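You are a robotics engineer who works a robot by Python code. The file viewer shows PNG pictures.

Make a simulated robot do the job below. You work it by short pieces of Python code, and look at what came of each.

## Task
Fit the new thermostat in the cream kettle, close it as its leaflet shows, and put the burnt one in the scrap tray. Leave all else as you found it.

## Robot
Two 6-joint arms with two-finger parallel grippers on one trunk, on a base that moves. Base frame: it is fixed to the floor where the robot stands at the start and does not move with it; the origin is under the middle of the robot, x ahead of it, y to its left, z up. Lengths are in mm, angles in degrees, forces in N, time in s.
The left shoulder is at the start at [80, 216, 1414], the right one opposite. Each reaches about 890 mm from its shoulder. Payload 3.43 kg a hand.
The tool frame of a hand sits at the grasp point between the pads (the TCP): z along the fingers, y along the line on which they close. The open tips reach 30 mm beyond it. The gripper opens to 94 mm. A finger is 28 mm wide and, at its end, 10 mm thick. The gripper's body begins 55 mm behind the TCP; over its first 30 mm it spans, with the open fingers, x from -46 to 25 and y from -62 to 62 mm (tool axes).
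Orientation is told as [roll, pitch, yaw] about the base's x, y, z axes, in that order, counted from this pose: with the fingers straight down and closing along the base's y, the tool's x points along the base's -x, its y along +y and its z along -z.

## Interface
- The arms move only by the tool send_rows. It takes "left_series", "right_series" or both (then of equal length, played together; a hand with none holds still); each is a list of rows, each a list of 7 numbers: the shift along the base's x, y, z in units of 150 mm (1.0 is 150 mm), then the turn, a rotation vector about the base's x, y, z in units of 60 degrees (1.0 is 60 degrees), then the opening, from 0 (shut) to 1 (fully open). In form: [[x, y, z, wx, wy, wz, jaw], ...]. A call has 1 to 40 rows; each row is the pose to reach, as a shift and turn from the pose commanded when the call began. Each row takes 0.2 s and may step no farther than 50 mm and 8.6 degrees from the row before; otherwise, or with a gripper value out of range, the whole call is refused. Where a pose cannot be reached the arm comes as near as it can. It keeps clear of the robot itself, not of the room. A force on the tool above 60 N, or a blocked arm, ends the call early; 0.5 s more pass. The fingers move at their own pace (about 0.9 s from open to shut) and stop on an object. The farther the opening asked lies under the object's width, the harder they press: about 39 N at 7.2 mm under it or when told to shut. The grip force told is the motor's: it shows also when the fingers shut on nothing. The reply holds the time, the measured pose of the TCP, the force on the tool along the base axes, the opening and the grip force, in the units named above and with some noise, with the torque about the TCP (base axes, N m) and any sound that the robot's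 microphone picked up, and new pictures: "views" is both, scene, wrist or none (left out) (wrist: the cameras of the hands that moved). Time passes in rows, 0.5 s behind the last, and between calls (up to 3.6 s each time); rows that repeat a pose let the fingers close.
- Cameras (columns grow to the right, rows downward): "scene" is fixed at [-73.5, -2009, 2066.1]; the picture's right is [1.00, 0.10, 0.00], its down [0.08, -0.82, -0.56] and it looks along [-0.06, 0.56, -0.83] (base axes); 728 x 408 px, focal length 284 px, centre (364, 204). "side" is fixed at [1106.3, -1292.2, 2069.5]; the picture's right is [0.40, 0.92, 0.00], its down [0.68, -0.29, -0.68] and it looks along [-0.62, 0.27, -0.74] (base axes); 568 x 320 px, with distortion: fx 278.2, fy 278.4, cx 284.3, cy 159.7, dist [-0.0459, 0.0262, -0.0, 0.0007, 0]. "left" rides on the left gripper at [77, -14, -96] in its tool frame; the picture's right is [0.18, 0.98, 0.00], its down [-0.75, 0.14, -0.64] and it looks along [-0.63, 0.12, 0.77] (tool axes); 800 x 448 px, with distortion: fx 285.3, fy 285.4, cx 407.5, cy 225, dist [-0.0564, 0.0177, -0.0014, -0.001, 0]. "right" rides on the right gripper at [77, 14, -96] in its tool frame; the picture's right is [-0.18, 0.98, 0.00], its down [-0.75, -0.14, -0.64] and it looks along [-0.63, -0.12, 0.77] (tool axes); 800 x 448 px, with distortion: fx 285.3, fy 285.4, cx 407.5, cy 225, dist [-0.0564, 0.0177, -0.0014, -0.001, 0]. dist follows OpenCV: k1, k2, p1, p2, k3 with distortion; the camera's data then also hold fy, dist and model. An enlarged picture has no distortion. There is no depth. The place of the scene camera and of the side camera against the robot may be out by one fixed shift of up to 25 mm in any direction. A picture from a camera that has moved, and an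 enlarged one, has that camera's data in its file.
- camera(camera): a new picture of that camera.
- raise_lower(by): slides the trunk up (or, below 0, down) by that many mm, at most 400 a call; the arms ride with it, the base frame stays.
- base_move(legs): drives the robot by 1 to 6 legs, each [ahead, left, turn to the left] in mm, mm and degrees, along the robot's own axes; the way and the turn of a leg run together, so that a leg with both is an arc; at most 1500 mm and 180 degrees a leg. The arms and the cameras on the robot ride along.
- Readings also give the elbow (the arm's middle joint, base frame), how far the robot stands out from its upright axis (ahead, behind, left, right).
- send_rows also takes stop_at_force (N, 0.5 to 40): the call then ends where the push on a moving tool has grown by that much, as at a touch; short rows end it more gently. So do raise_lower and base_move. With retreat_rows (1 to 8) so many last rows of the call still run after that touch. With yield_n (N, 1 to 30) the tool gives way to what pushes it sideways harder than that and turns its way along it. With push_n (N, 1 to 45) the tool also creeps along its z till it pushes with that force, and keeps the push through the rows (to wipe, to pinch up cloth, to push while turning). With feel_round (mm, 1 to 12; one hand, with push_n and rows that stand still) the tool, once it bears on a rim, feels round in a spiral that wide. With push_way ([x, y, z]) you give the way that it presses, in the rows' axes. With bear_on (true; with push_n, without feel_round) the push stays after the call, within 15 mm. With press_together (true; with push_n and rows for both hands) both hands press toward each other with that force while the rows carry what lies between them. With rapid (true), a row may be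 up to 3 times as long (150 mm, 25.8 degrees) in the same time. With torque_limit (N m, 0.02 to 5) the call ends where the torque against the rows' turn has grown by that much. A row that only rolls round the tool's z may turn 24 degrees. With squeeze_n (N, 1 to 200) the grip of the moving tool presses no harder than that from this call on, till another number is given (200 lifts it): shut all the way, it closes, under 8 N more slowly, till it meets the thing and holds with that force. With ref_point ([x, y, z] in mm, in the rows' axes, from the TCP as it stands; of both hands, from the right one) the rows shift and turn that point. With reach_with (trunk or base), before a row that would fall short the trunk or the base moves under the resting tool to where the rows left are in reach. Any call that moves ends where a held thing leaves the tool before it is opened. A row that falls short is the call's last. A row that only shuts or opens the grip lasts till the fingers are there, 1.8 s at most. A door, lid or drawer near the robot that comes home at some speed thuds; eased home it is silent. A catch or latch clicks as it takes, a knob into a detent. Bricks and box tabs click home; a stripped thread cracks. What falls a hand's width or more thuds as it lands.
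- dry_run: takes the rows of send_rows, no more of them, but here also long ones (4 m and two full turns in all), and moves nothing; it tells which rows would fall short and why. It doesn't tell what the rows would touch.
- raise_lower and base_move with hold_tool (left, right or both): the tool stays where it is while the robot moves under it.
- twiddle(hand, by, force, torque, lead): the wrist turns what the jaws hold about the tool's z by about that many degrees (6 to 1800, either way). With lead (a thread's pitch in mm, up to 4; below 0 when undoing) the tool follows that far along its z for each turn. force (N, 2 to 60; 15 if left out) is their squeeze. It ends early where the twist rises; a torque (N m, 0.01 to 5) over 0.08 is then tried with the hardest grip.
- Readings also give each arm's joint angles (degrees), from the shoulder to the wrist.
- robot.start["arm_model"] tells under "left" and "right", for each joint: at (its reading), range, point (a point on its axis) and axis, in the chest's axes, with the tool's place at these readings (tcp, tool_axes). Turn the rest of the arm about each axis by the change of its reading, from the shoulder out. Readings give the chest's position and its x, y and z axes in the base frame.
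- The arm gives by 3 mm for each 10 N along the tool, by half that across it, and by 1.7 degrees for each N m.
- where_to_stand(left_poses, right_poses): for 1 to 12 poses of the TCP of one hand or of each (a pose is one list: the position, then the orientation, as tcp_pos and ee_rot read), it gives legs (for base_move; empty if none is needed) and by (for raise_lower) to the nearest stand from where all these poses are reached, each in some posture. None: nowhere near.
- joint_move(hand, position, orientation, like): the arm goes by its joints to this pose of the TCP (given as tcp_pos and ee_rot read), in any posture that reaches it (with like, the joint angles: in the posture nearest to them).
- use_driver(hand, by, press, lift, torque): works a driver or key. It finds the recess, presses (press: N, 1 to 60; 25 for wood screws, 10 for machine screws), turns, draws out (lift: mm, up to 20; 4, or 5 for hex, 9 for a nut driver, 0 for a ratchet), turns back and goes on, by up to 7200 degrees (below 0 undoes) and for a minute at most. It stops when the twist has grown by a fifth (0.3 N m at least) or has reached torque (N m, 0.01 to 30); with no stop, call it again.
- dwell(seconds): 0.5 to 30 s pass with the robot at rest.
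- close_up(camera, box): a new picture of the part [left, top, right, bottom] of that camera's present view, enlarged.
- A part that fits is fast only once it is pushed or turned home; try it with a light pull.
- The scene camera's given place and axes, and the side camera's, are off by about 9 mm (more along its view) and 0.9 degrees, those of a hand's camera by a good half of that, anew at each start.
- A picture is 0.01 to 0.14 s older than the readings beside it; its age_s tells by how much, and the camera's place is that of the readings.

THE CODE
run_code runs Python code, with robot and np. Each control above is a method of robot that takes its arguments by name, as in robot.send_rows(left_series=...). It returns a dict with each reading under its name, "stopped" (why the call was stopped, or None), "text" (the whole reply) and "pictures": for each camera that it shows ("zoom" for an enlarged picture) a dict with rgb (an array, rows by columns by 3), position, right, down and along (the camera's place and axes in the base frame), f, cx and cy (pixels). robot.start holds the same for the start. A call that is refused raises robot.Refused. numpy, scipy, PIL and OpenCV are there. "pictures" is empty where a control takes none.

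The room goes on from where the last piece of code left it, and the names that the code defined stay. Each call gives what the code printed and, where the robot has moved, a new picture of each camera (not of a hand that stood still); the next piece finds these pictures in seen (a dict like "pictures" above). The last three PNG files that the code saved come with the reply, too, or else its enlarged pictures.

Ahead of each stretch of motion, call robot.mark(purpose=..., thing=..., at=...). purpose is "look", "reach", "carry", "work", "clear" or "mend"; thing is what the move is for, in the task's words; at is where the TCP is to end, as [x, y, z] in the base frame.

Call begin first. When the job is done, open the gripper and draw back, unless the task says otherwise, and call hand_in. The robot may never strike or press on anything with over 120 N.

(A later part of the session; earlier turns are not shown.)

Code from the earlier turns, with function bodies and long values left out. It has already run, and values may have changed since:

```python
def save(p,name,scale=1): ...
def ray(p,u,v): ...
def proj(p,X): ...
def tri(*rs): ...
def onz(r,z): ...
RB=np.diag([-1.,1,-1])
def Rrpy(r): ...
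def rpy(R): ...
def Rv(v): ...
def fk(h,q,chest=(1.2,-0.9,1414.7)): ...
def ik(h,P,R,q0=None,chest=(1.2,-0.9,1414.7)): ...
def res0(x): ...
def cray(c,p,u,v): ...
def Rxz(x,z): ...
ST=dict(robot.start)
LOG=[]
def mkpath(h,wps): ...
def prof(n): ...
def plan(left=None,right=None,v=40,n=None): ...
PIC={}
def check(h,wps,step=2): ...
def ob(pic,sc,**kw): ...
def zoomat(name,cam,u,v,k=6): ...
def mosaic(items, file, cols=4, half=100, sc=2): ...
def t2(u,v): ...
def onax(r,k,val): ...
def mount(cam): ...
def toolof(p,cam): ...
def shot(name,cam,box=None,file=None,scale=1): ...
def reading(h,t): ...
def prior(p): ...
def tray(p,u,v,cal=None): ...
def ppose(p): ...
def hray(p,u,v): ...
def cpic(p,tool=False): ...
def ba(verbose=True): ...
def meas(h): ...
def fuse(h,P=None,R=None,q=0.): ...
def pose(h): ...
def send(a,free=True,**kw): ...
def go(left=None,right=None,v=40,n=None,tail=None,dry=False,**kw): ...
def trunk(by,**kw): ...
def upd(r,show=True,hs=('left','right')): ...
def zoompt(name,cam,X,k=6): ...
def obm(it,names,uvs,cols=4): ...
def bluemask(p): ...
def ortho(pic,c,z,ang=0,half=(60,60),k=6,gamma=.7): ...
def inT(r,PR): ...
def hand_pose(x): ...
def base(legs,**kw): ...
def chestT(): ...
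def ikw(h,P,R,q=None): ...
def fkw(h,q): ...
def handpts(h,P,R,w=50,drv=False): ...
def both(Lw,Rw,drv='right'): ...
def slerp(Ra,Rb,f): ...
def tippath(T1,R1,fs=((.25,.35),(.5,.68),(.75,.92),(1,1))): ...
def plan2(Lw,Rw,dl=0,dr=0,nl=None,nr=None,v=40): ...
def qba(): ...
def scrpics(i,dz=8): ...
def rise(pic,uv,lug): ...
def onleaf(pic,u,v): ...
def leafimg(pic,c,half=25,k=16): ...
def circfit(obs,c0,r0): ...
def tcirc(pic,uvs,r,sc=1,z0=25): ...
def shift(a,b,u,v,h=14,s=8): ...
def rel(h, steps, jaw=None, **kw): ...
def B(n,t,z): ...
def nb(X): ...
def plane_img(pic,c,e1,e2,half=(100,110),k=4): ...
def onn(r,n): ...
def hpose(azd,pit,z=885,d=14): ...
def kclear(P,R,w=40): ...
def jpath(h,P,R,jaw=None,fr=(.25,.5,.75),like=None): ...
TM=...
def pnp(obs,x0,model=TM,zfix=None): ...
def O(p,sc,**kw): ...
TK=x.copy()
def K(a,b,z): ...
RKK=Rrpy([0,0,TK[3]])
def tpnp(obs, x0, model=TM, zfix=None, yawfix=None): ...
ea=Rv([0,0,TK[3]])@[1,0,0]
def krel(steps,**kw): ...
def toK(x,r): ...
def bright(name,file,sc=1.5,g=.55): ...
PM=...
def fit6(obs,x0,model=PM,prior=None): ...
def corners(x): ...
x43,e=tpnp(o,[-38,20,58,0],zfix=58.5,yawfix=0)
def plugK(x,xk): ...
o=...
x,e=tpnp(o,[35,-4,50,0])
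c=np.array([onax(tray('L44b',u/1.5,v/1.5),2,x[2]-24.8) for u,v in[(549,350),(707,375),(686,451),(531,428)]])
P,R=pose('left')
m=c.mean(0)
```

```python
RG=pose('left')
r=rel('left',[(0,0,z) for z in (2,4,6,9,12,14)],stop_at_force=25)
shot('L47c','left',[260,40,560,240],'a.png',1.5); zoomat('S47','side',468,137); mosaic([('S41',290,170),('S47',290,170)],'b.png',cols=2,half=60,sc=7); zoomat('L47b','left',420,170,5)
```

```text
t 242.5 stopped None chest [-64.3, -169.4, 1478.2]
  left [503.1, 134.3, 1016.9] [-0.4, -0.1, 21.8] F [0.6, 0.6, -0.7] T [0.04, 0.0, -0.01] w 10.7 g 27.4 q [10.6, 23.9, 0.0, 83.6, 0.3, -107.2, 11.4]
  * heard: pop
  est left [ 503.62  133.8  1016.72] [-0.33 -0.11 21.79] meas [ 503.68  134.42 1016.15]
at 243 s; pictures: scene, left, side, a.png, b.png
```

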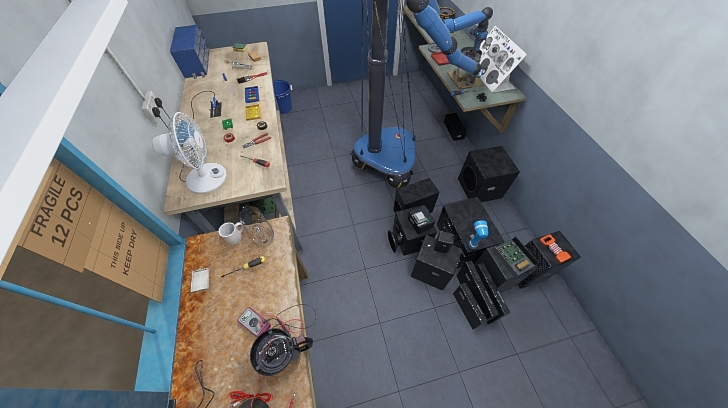

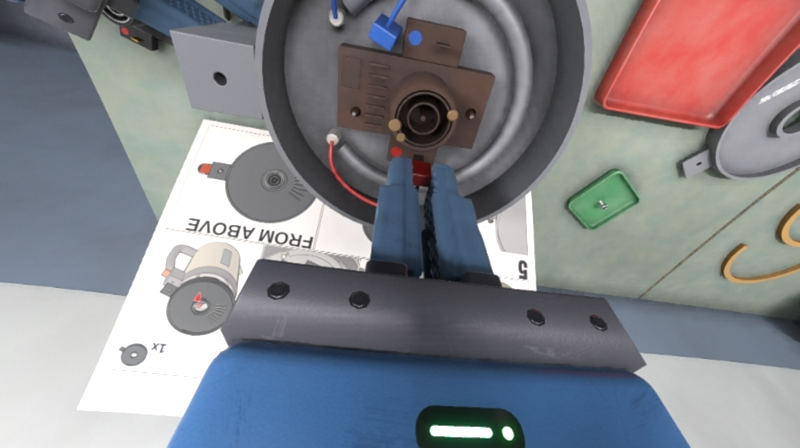

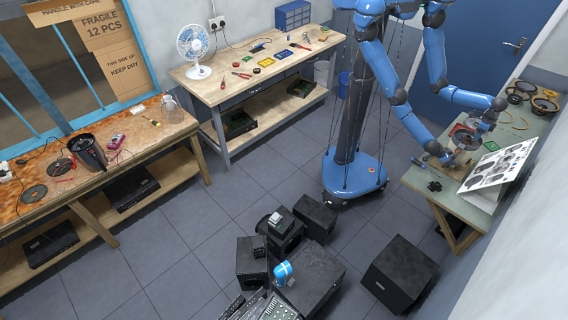

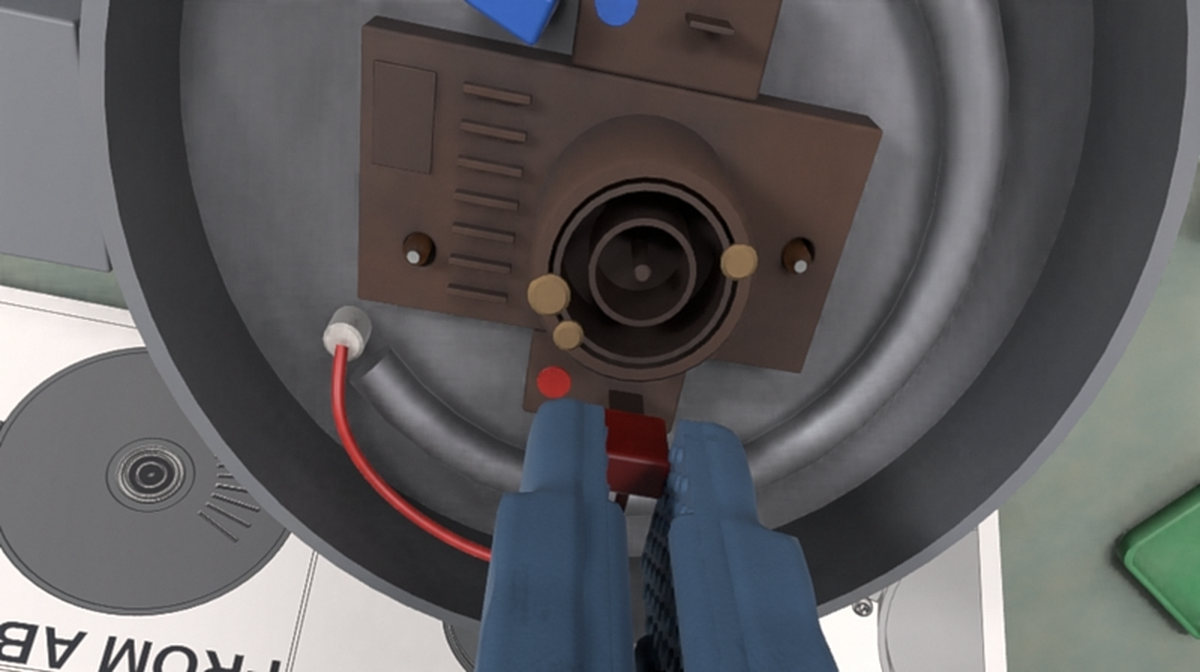

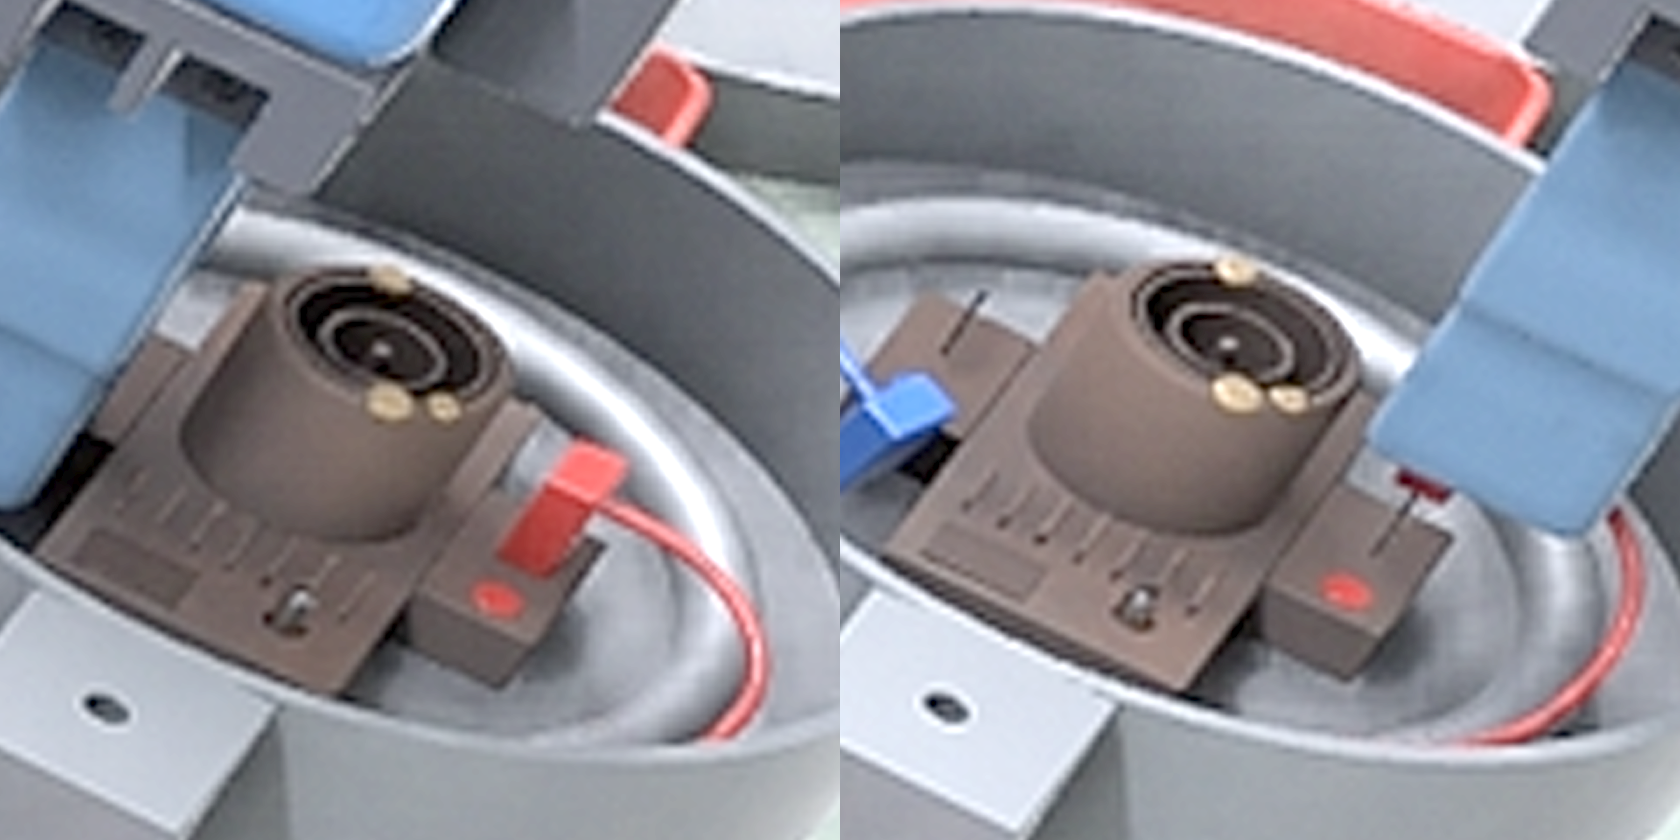

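```python
import inspect
shot('L63','left',file='a.png',scale=2)
zoomat('L63z','left',420,170,3); save(PIC['L63z'],'b.png')
zoomat('S63','side',468,137,6); save(PIC['S63'],'c.png',2)
print(pose('left'),TM,PM)
```

```text
(array([ 503.62,  133.8 , 1016.72]), array([[-0.93, -0.37,  0.  ],
       [-0.37,  0.93, -0.  ],
       [-0.  , -0.01, -1.  ]])) {'pin': (0, 0, 31.5), 'tc1': (-19.5, 33.8, 9.6), 'tc6': (19.5, 33.8, 9.6), 'tc4': (-19.5, -43.9, 9.6), 'tb4': (-19.5, -43.9, 0), 'tc5': (19.5, -43.9, 9.6), 'tc2': (-35.7, 13.6, 9.6), 'tc3': (-35.7, -13.6, 9.6), 'tb2': (-35.7, 13.6, 0), 'tb3': (-35.7, -13.6, 0), 'h1': (0, 27.1, 9.6), 'h2': (11.2, -33.4, 9.6), 'blue': (-28.9, -9, 9.7), 'red': (29.3, -8.9, 9.7), 'tb1': (-19.5, 33.8, 0), 'tr2': (35.7, 13.6, 9.6), 'tr3': (35.7, -13.6, 9.6)} {'tfl': array([-3.3 , -5.45, 15.2 ]), 'tfr': array([-3.3 ,  5.45, 15.2 ]), 'tkl': array([ 3.3 , -5.45, 15.2 ]), 'tkr': array([ 3.3 ,  5.45, 15.2 ]), 'bfl': array([-3.3 , -5.45,  0.  ]), 'bfr': array([-3.3 ,  5.45,  0.  ]), 'bkl': array([ 3.3 , -5.45,  0.  ]), 'bkr': array([3.3 , 5.45, 0.  ])}
at 243 s; pictures: a.png, b.png, c.png
```

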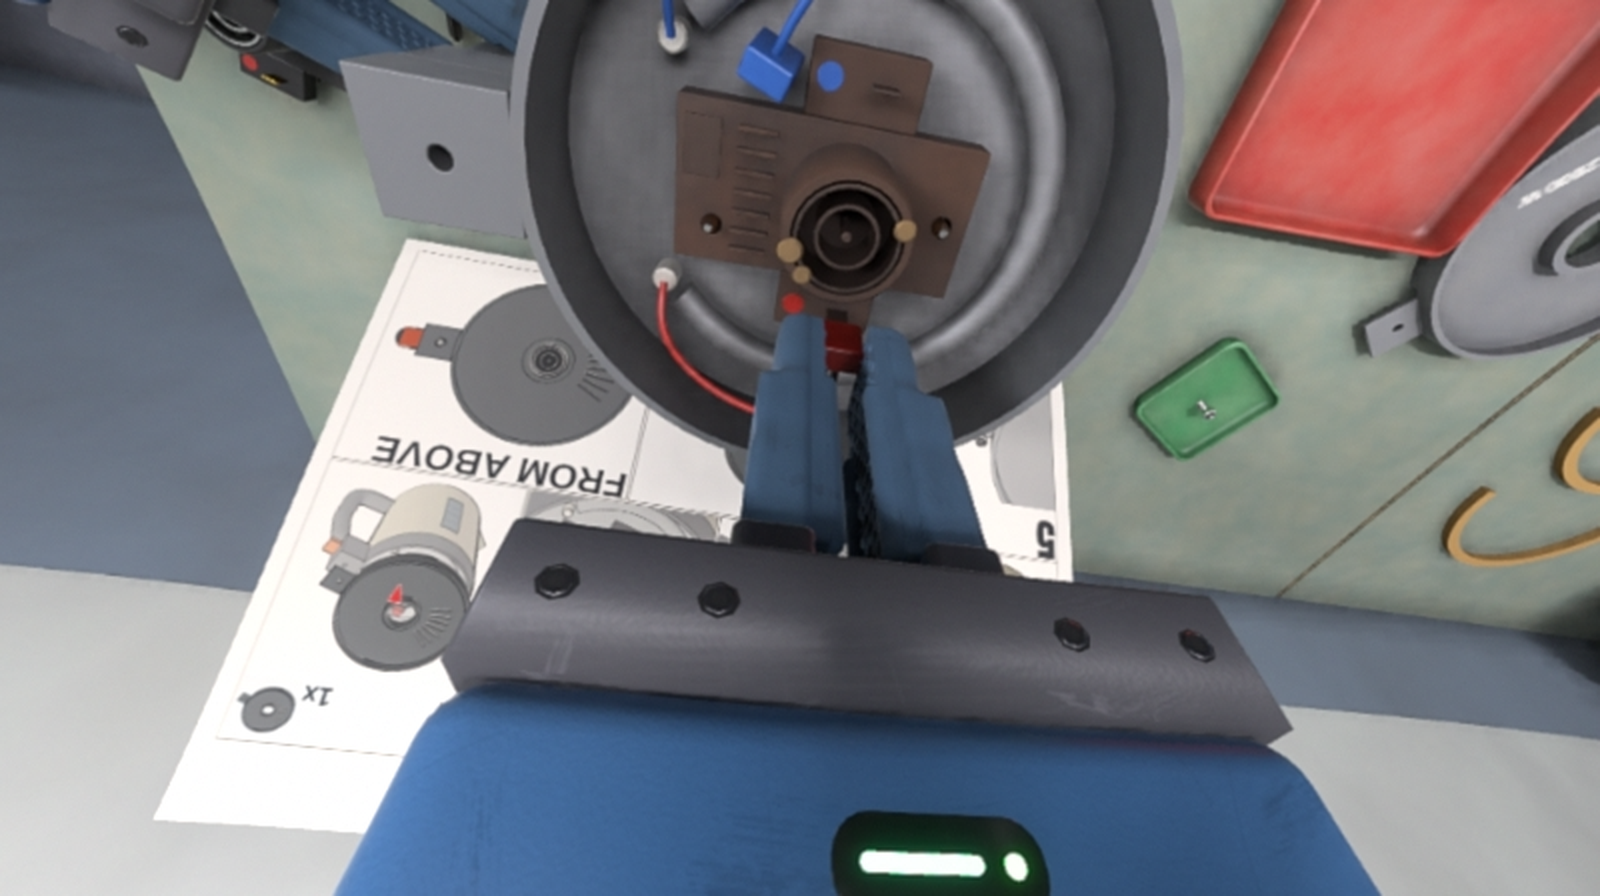

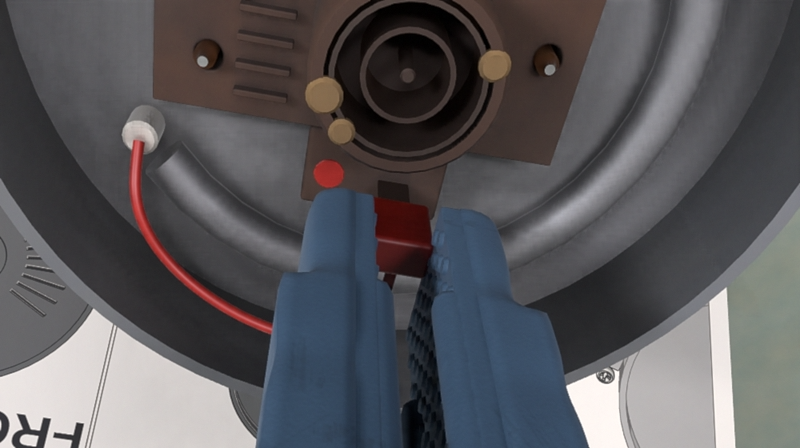

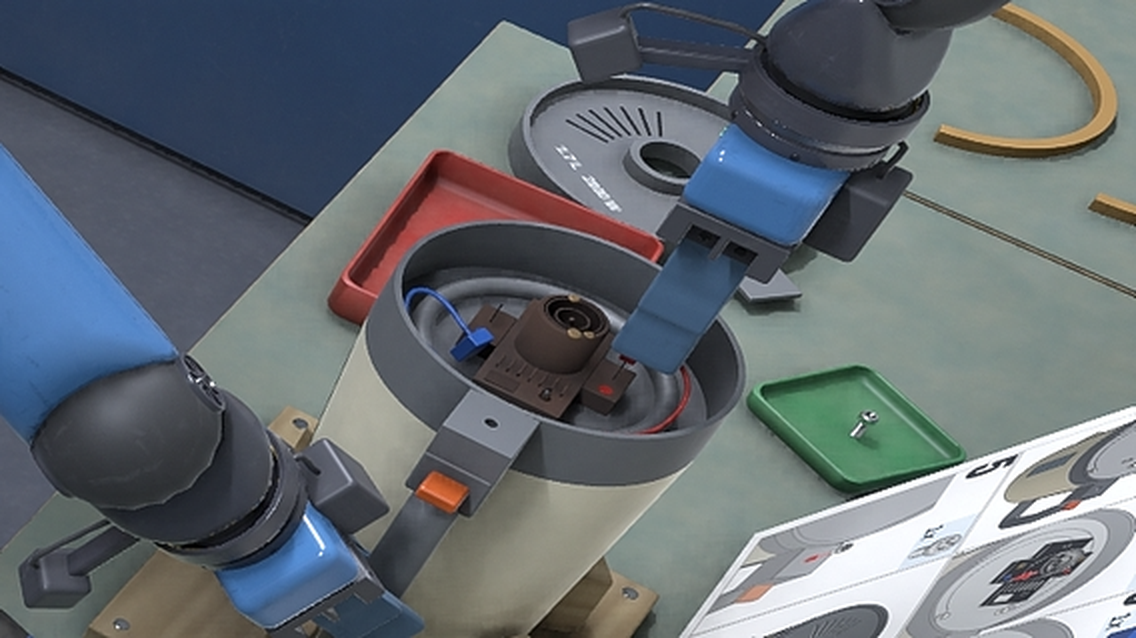

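```python
Rr=Rv([0,0,-8])@RKK
def tcp_for(Xplug,R,off): return np.array(Xplug)-R@np.array(off)
offR=(6.3,0,39.3)
P1=tcp_for(K(41,3.5,0),Rr,offR); print(P1, K(0,0,0))
```

```text
[515.62 135.99  39.3 ] [472.75 115.97   0.  ]
at 243 s; pictures: none, as the robot has not moved
```

```python
P1=tcp_for(K(41.5,3.7,976),Rr,offR); P2=tcp_for(K(43,3.5,968),Rr,offR); P3=tcp_for(K(43,3.5,954.2),Rr,offR)
robot.mark(purpose='carry',thing='red plug',at=P3.tolist())
r=go(left=[(P1,Rr,0),(P2,Rr,0),(P3,Rr,0)],n=10,stop_at_force=3)
zoomat('L64z','left',420,150,3); bright('L64z','a.png')
zoomat('S64','side',468,137,6); save(PIC['S64'],'c.png',2)
```

```text
t 245.2 stopped None chest [-64.4, -169.5, 1478.2]
  left [517.8, 138.4, 994.0] [0.1, -0.1, 13.9] F [1.0, -0.1, 0.4] T [-0.03, 0.02, -0.01] w 10.7 g 27.6 q [10.5, 26.0, 0.0, 76.0, -0.1, -101.9, 3.4]
  est left [517.59 137.24 993.56] [ 0.06 -0.03 13.84] meas [517.76 137.98 993.65]
at 245 s; pictures: scene, left, side, a.png, c.png
```

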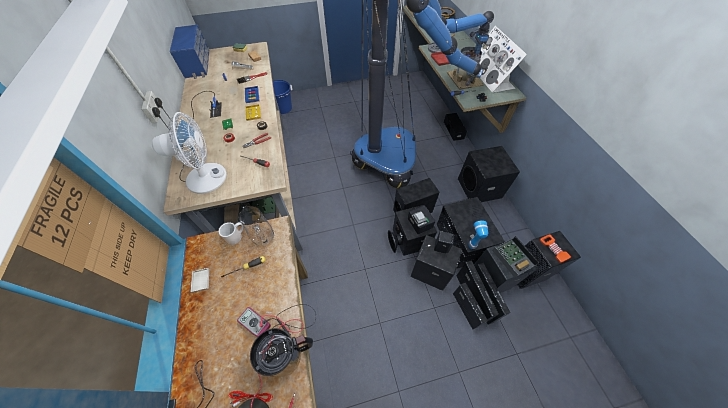

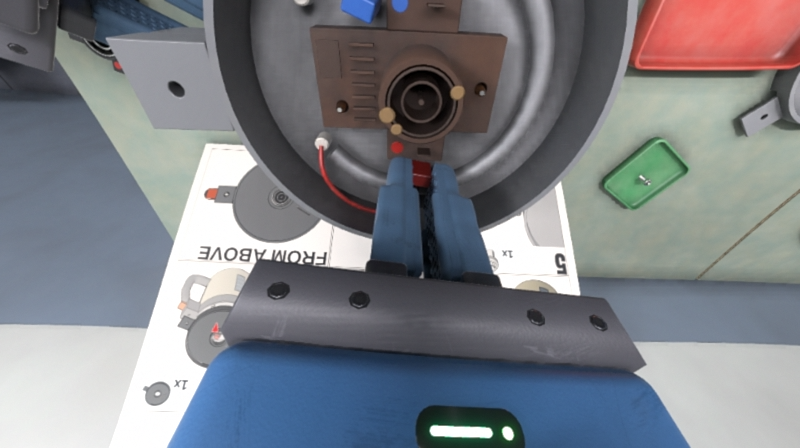

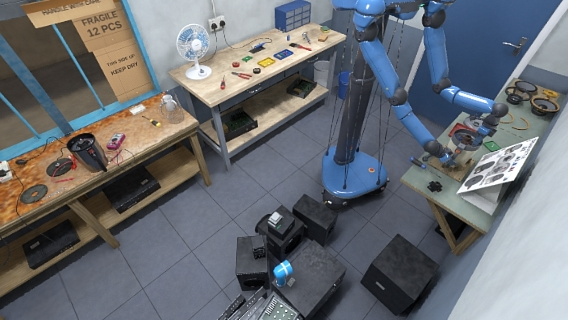

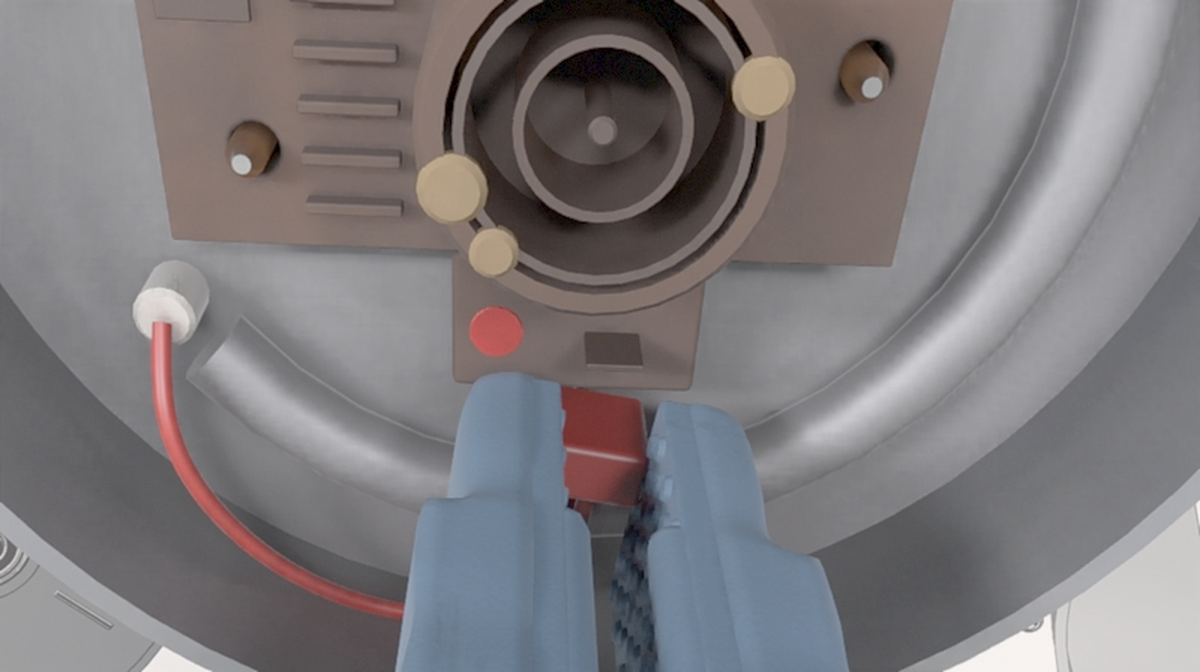

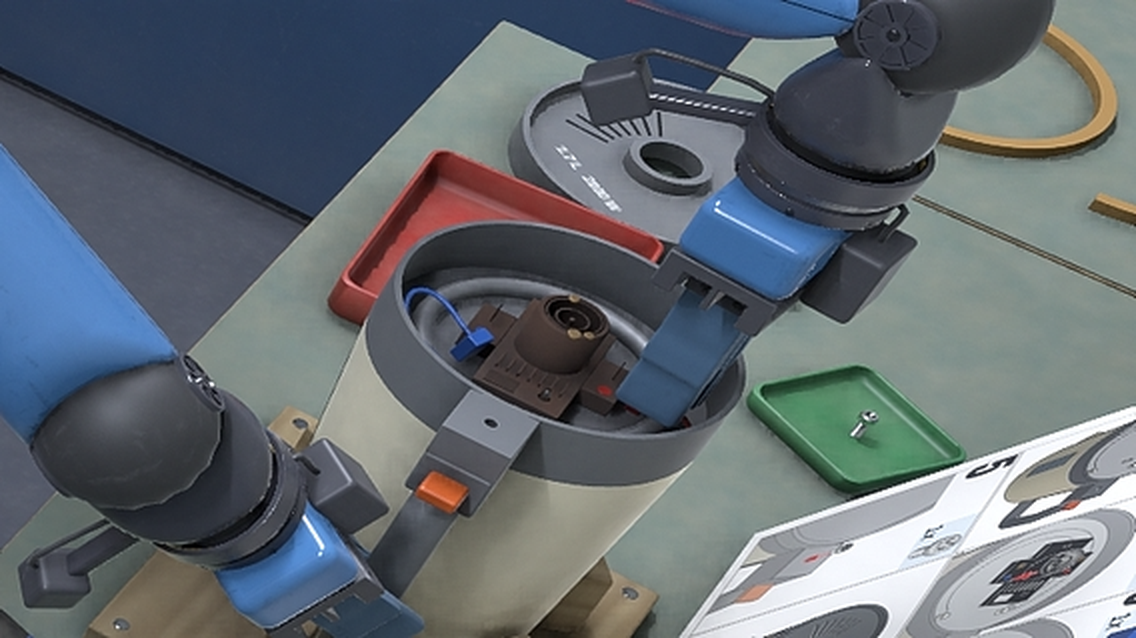

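```python
zoomat('L64f','left',420,170,5)
RPK=pose('left')
robot.mark(purpose='clear',thing='red plug',at=(P3+[0,0,0]).tolist())
r=rel('left',[(0,0,-.6,0),(0,0,-.6,.17)])
zoomat('L65f','left',420,170,5); bright('L65f','a.png'); bright('L64f','b.png')
zoomat('S65','side',468,137,6); save(PIC['S65'],'c.png',2)
```

```text
t 246.0 stopped None chest [-64.4, -169.5, 1478.2]
  left [515.5, 138.4, 994.1] [0.1, 0.0, 13.9] F [0.3, 0.8, 1.2] T [-0.03, 0.01, 0.01] w 15.6 g 0.1 q [10.6, 25.9, 0.0, 76.1, -0.1, -102.0, 3.4]
  est left [517.25 137.51 993.06] [ 0.06 -0.01 13.86] meas [516.51 138.09 993.26]
at 246 s; pictures: scene, left, side, a.png, b.png, c.png
```

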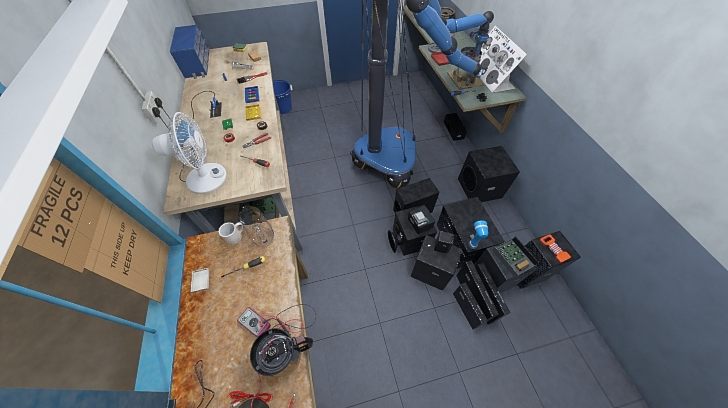

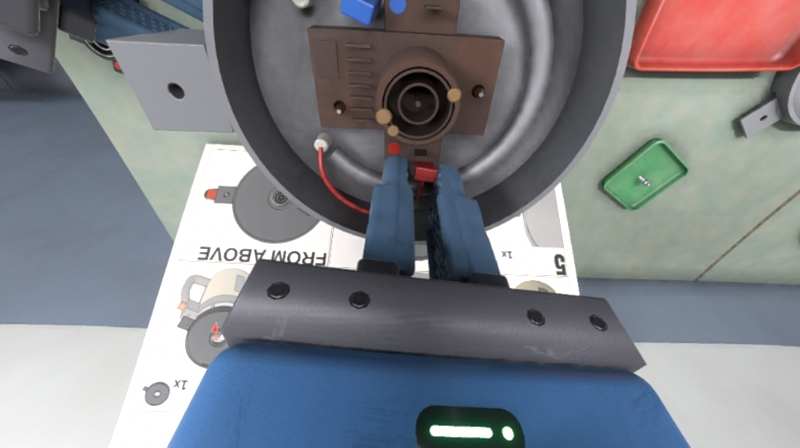

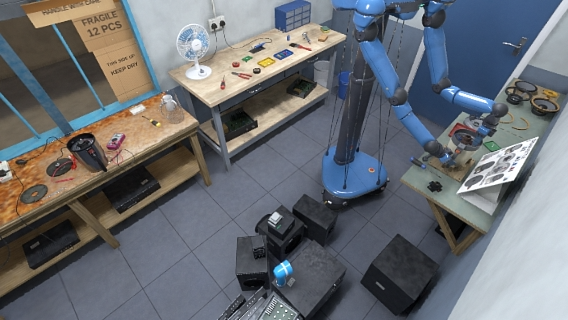

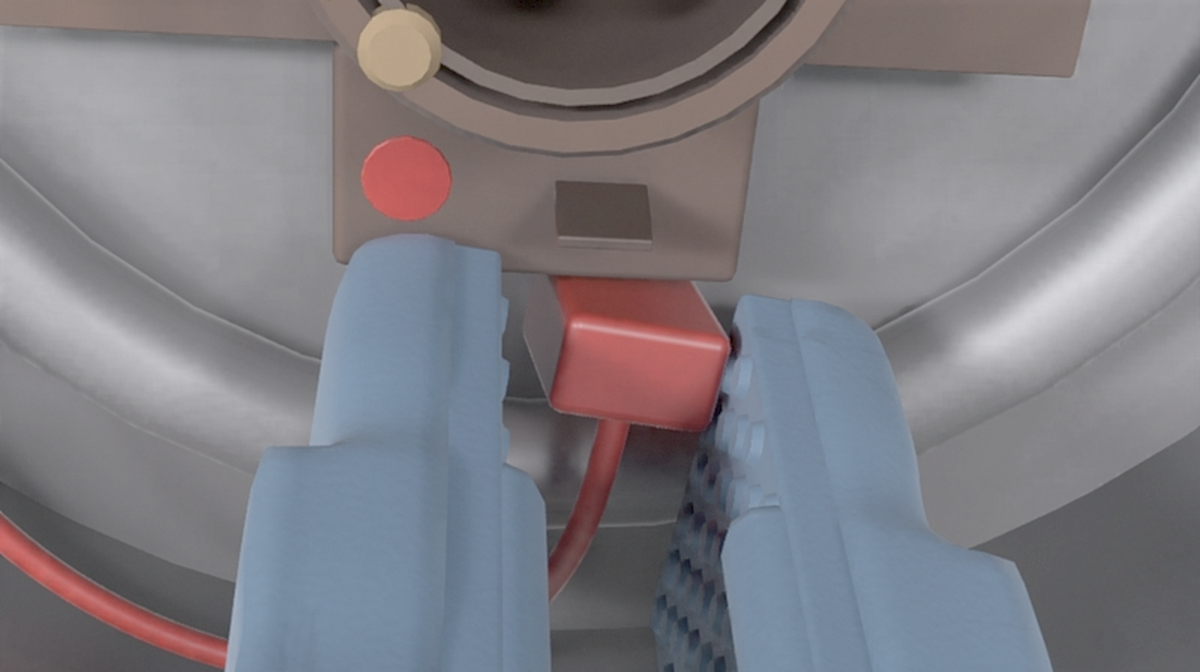

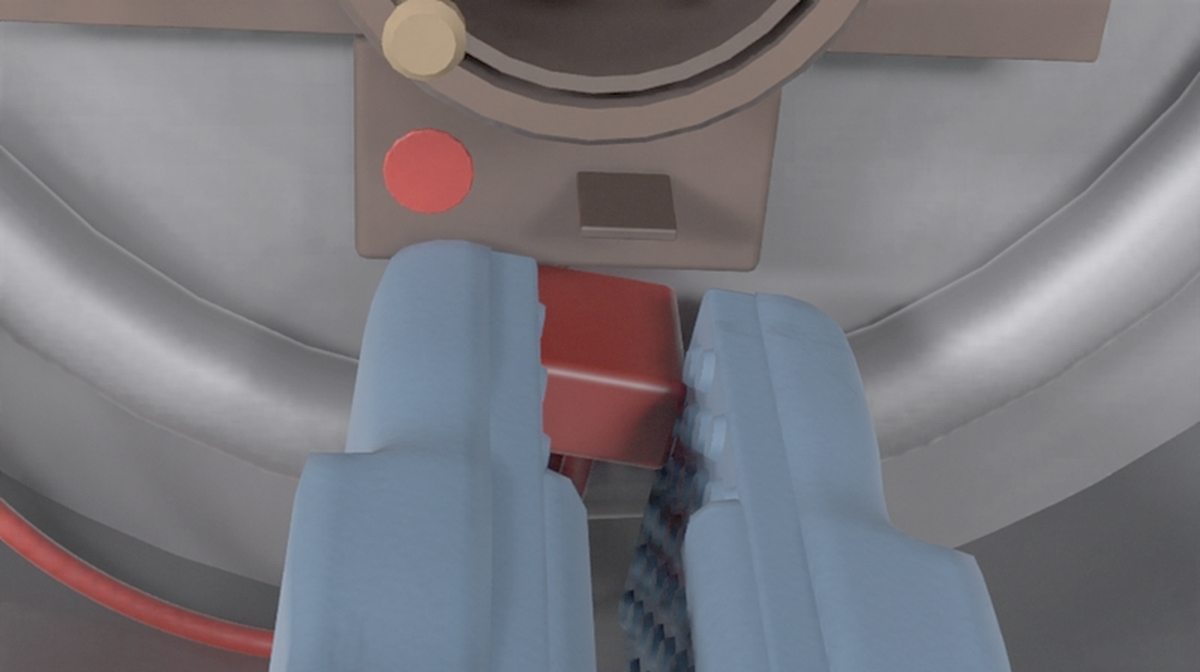

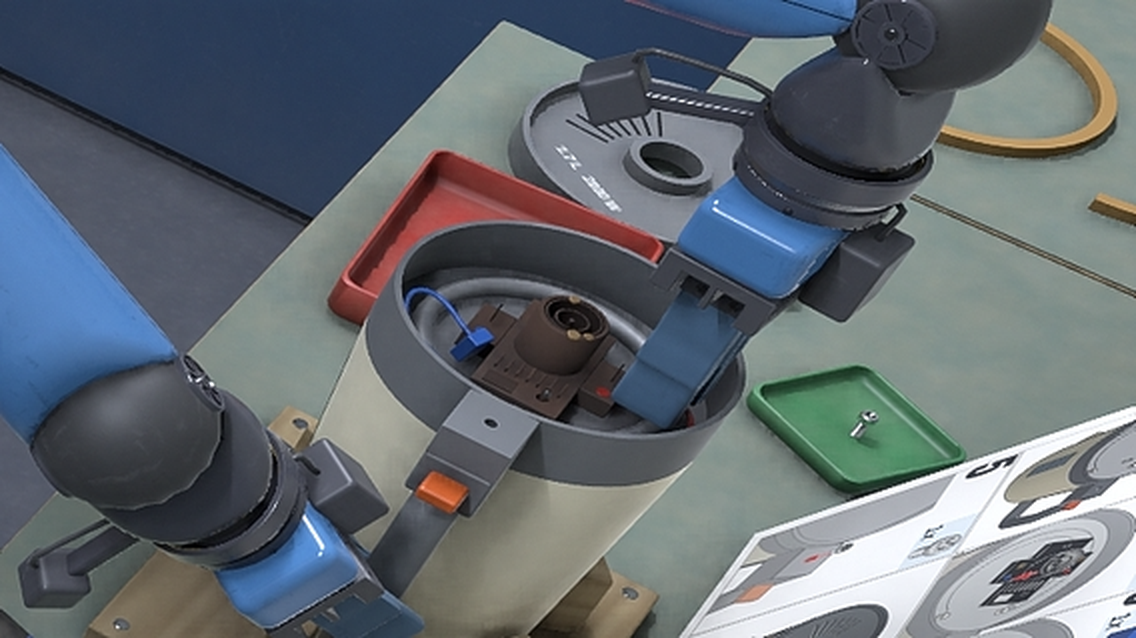

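```python
x,res=fit6(O('L65f',1.5,tfl=(572,319),tfr=(731,340),tkl=(551,409),tkr=(709,433),bkl=(523,335)),[6,0,40,0,0,0]); print(x,res)
print(corners(x))
x,res=fit6(O('L65f',1.5,tfl=(572,319),tfr=(731,340),tkl=(551,409),tkr=(709,433),bkl=(523,335)),[6,0,40,0,0,0],prior=lambda x:[max(c[2] for c in corners(x).values())-40]); print(x,res)
print(corners(x))
zoomat('L65z','left',420,100,3); bright('L65z','a.png')
print(zoompt('R65','right',K(0,0,960),3)); shot('R65a','right',file='b.png')
```

```text
[  8.57   0.23  35.39  -4.65 -10.54  -0.78] [0.13 0.02 0.16 0.07 0.02]
{'tfl': array([14.7 , -3.94, 20.67]), 'tfr': array([14.47,  6.92, 21.54]), 'tkl': array([ 8.21, -3.98, 19.46]), 'tkr': array([ 7.98,  6.88, 20.33]), 'bfl': array([11.93, -5.18, 35.57]), 'bfr': array([11.7 ,  5.68, 36.43]), 'bkl': array([ 5.44, -5.22, 34.36]), 'bkr': array([ 5.21,  5.64, 35.22])}
[  6.67   0.69  38.87  -5.25 -10.52  -1.02] [0.14 0.19 0.24 0.28 0.07]
{'tfl': array([12.81, -3.3 , 24.1 ]), 'tfr': array([12.53,  7.55, 25.08]), 'tkl': array([ 6.32, -3.36, 22.89]), 'tkr': array([ 6.04,  7.49, 23.87]), 'bfl': array([10.05, -4.71, 38.98]), 'bfr': array([ 9.77,  6.15, 39.96]), 'bkl': array([ 3.57, -4.77, 37.78]), 'bkr': array([ 3.28,  6.08, 38.75])}
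('R65', np.float64(387.9127528005199), np.float64(217.1992855164116))
at 246 s; pictures: a.png, b.png
```

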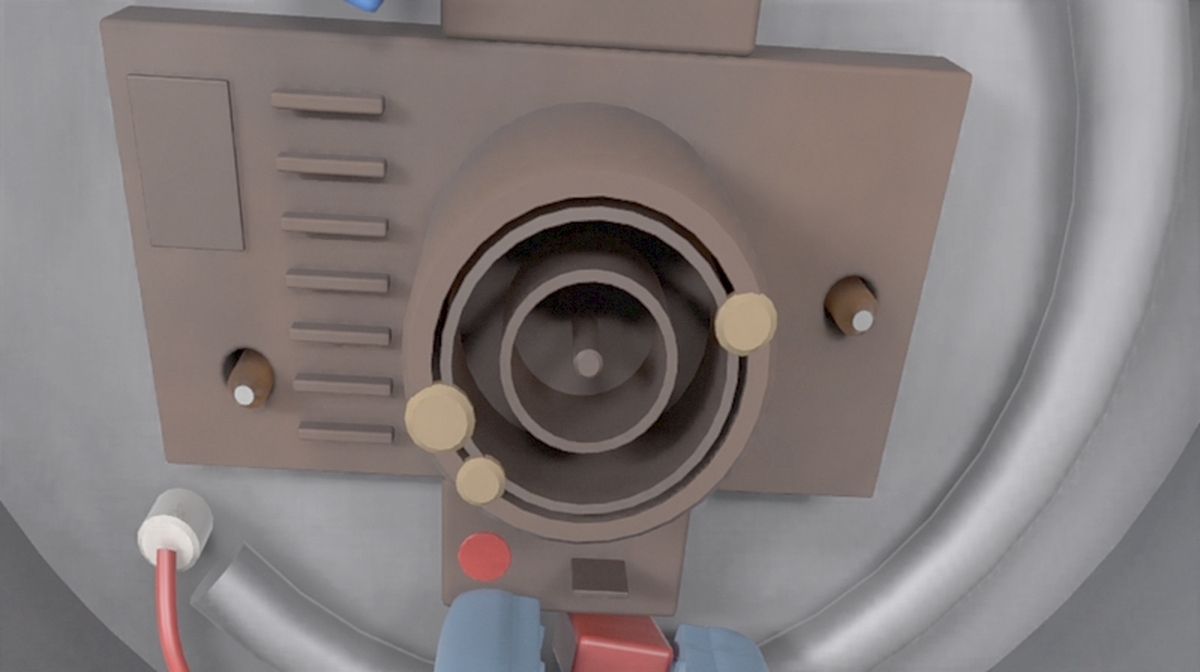

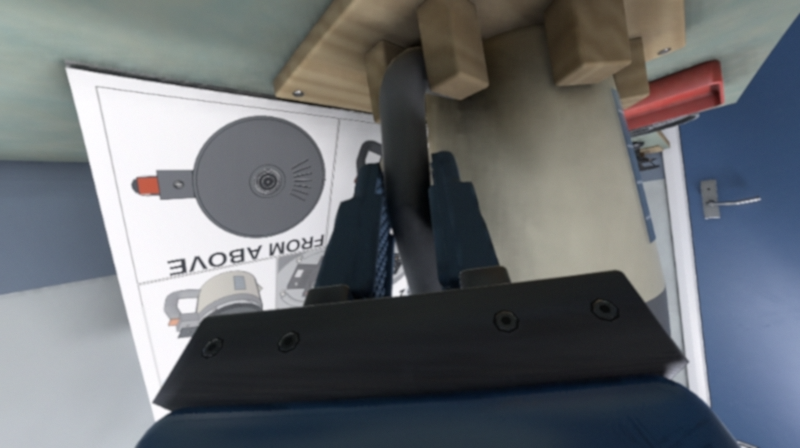

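```python
P,R=pose('left')
robot.mark(purpose='reach',thing='burnt thermostat',at=K(0,0.5,1003).tolist())
r=go(left=[(P+[0,0,12],R,.17),(P+[0,0,22]-3*ea,R,.25),(K(22,1,1022),RKK,.47)],n=7)
zoomat('L66z','left',420,120,2.5); bright('L66z','a.png')
print(zoompt('L66r','left',K(40,4,962),6)); bright('L66r','b.png')
zoomat('S66','side',468,137,6); save(PIC['S66'],'c.png',2)
```

```text
t 247.8 stopped None chest [-64.4, -169.5, 1478.2]
  left [493.3, 125.9, 1021.0] [0.2, 0.0, 22.0] F [0.5, 0.0, -0.2] T [0.01, -0.01, 0.04] w 42.1 g 0.0 q [9.6, 22.3, 0.0, 86.6, -0.2, -109.0, 12.5]
  est left [ 492.91  125.18 1021.29] [ 0.06  0.02 21.9 ] meas [ 493.11  125.36 1019.94]
('L66r', np.float64(399.5102051829164), np.float64(224.7578237709585))
at 248 s; pictures: scene, left, side, a.png, b.png, c.png
```

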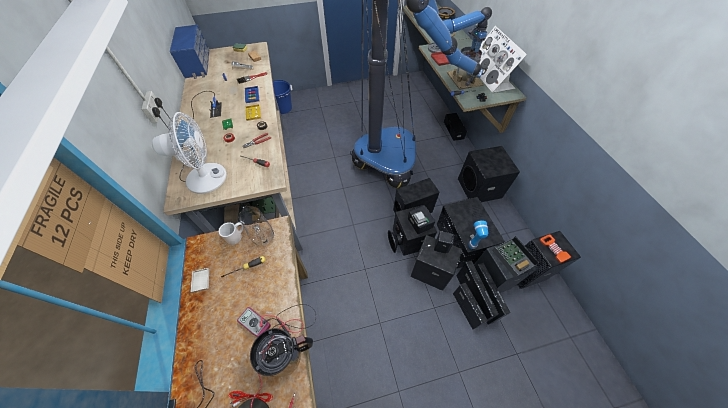

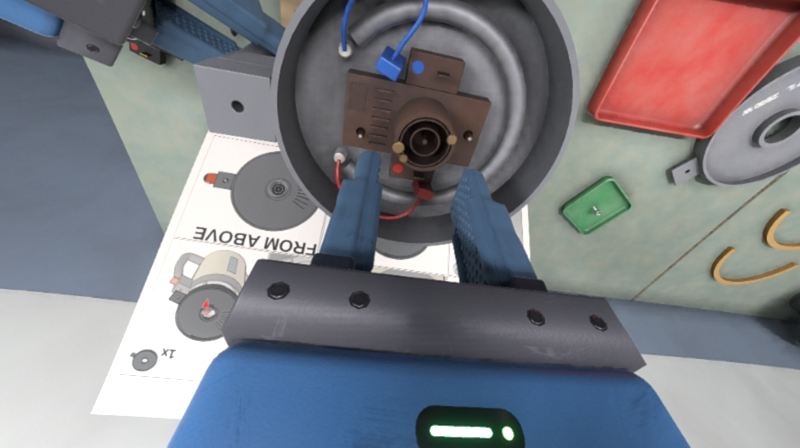

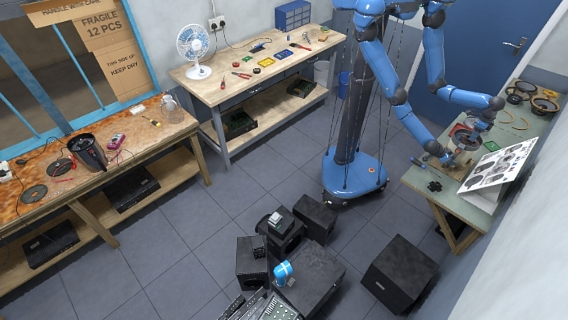

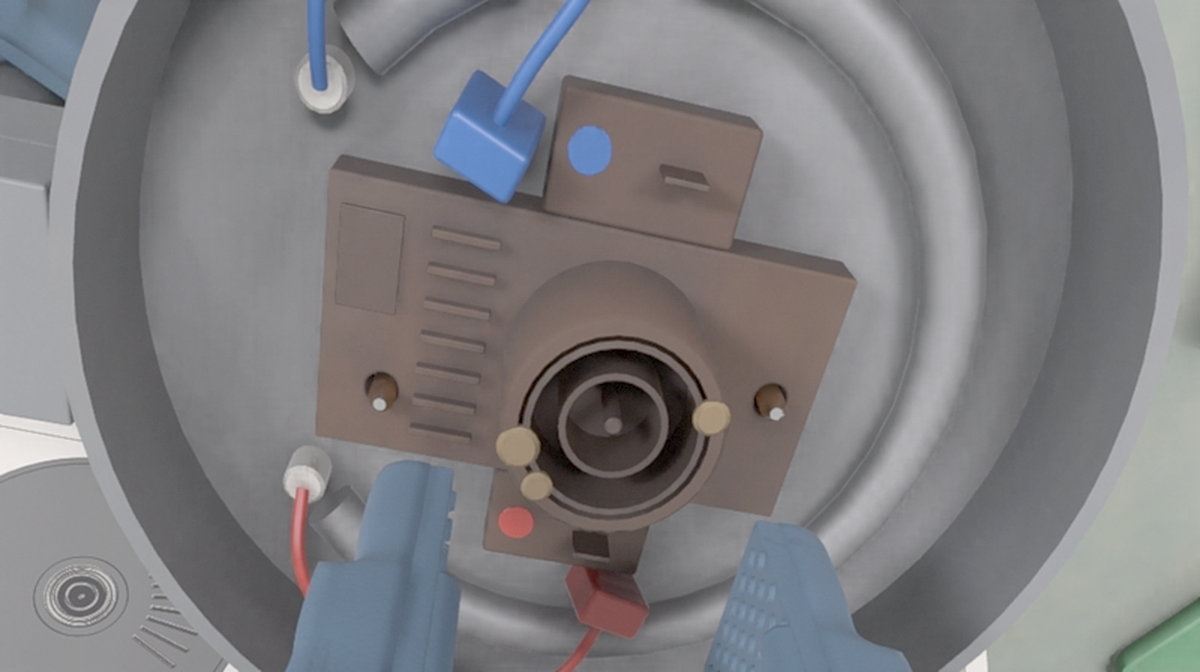

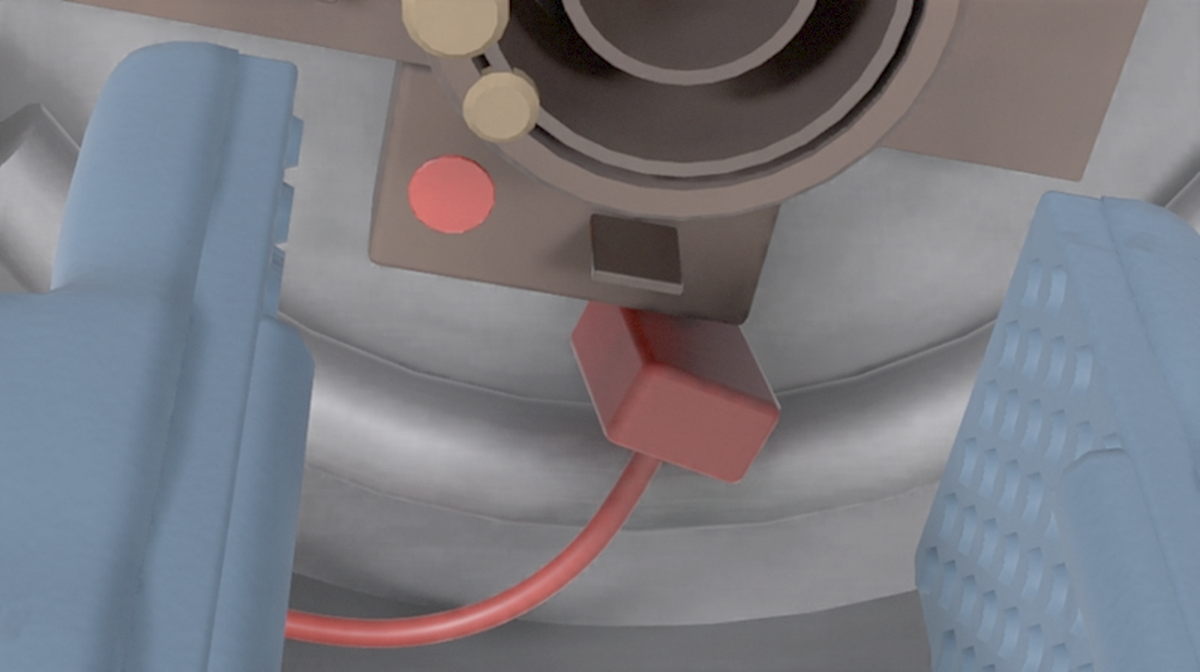

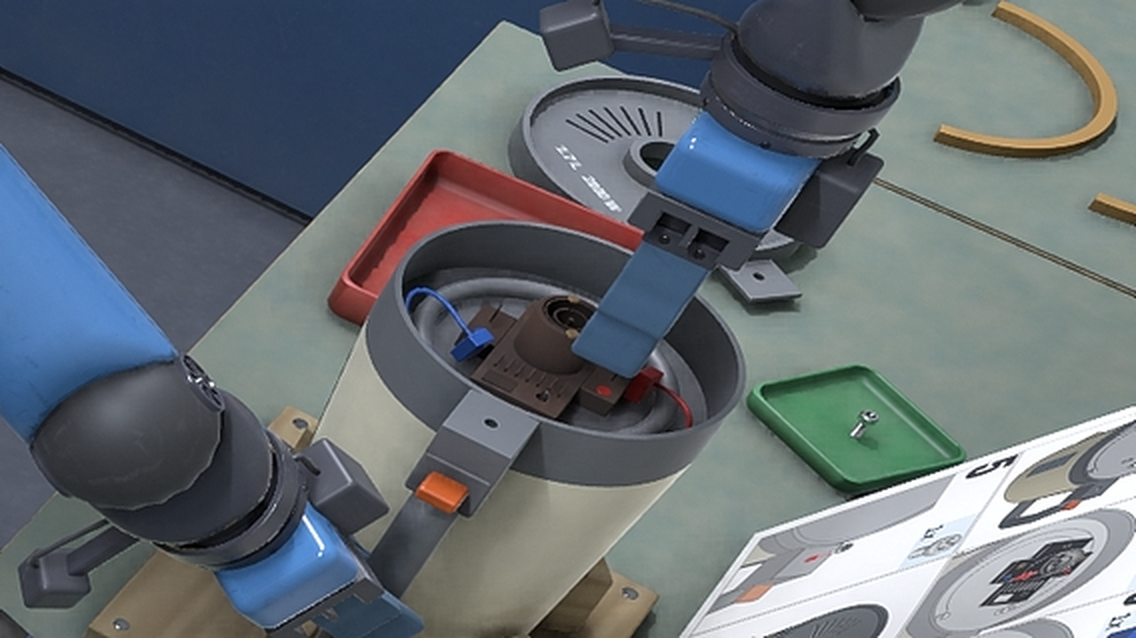

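```python
xk,res=tpnp(O('L66z',1.5,pin=(613,426),tc1=(857,281),tc6=(771,515),tc4=(331,169),tc5=(316,434)),[22,0,68,0]); print(xk,res)
P,R=pose('left'); print(P+R@xk[:3], TK)
x,res=fit6(O('L66r',1.5,tfl=(650,361),tfr=(781,407),tkl=(607,439),tkr=(737,485),bkl=(570,340)),[-20,0,68,0,0,0],prior=lambda x:[.3*(max(c[2] for c in corners(x).values())-68)]); print(x,res); print(plugK(x,xk))
print(zoompt('L66b','left',K(-28,-22,962),6)); bright('L66b','b.png')
```

```text
[22.27 -0.84 65.67 -0.5 ] [0.05 0.22 0.14 0.27 0.22]
[472.51 116.14 955.62] [472.75 115.97 953.2   21.86]
[-21.34   7.67  66.66  -7.9   -6.98 -15.74] [0.07 0.19 0.15 0.19 0.05]
{'tfl': array([37.35,  6.82, 14.15]), 'tfr': array([40.29, 17.24, 12.85]), 'tkl': array([43.67,  5.15, 15.06]), 'tkr': array([46.61, 15.57, 13.77]), 'bfl': array([38.9 ,  4.53, -0.8 ]), 'bfr': array([41.84, 14.94, -2.09]), 'bkl': array([45.22,  2.86,  0.12]), 'bkr': array([48.16, 13.27, -1.18])}
('L66b', np.float64(401.19000294877924), np.float64(228.61862026758263))
at 248 s; pictures: b.png
```

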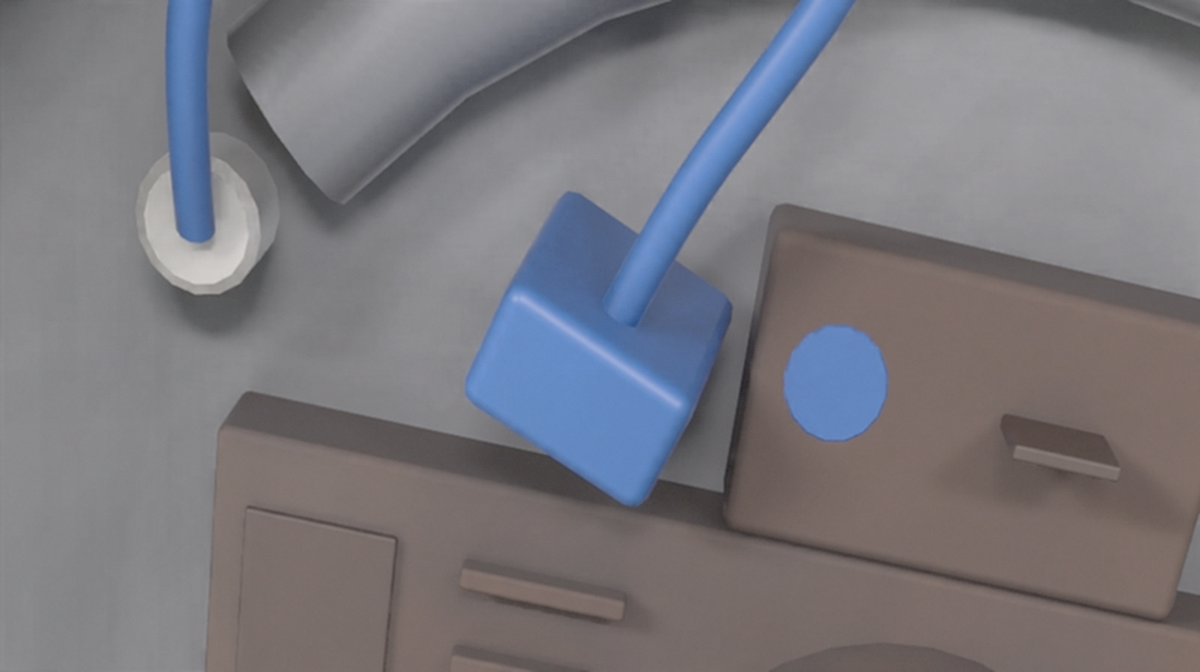

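```python
PB=np.array([472.5,116.3,1003.5])
r=go(left=[(PB+4*ea+[0,0,11],RKK,.47),(PB,RKK,.47)],n=6,stop_at_force=6)
zoomat('L67z','left',420,140,2.5); bright('L67z','a.png')
if not r['stopped']:
    r=rel('left',[(0,0,0,0)],squeeze_n=200)
    zoomat('L68z','left',420,140,2.5); bright('L68z','b.png')
```

```text
t 249.6 stopped None chest [-64.3, -169.5, 1478.2]
  left [473.3, 115.5, 1005.6] [0.2, 0.1, 22.0] F [0.0, 0.0, -0.1] T [0.02, 0.0, 0.01] w 42.1 g 0.1 q [8.7, 18.5, 0.0, 89.6, -0.2, -108.2, 13.3]
  est left [ 472.77  115.66 1003.95] [ 0.06  0.04 21.89] meas [ 473.36  114.25 1004.94]
t 250.9 stopped None chest [-64.4, -169.5, 1478.2]
  left [473.5, 116.2, 1003.3] [0.3, 0.1, 22.0] F [-0.6, 0.9, 0.4] T [0.01, 0.03, -0.01] w 30.6 g 39.0 q [8.8, 18.5, 0.0, 89.4, -0.2, -108.1, 13.2]
  * left_mean force: [-0.35, 1.0, 0.09]
  * right_mean force: [0.8, -1.35, 0.51]
  est left [ 472.89  115.64 1003.89] [ 0.12  0.06 21.9 ] meas [ 473.23  115.6  1003.74]
at 251 s; pictures: scene, left, side, a.png, b.png
```

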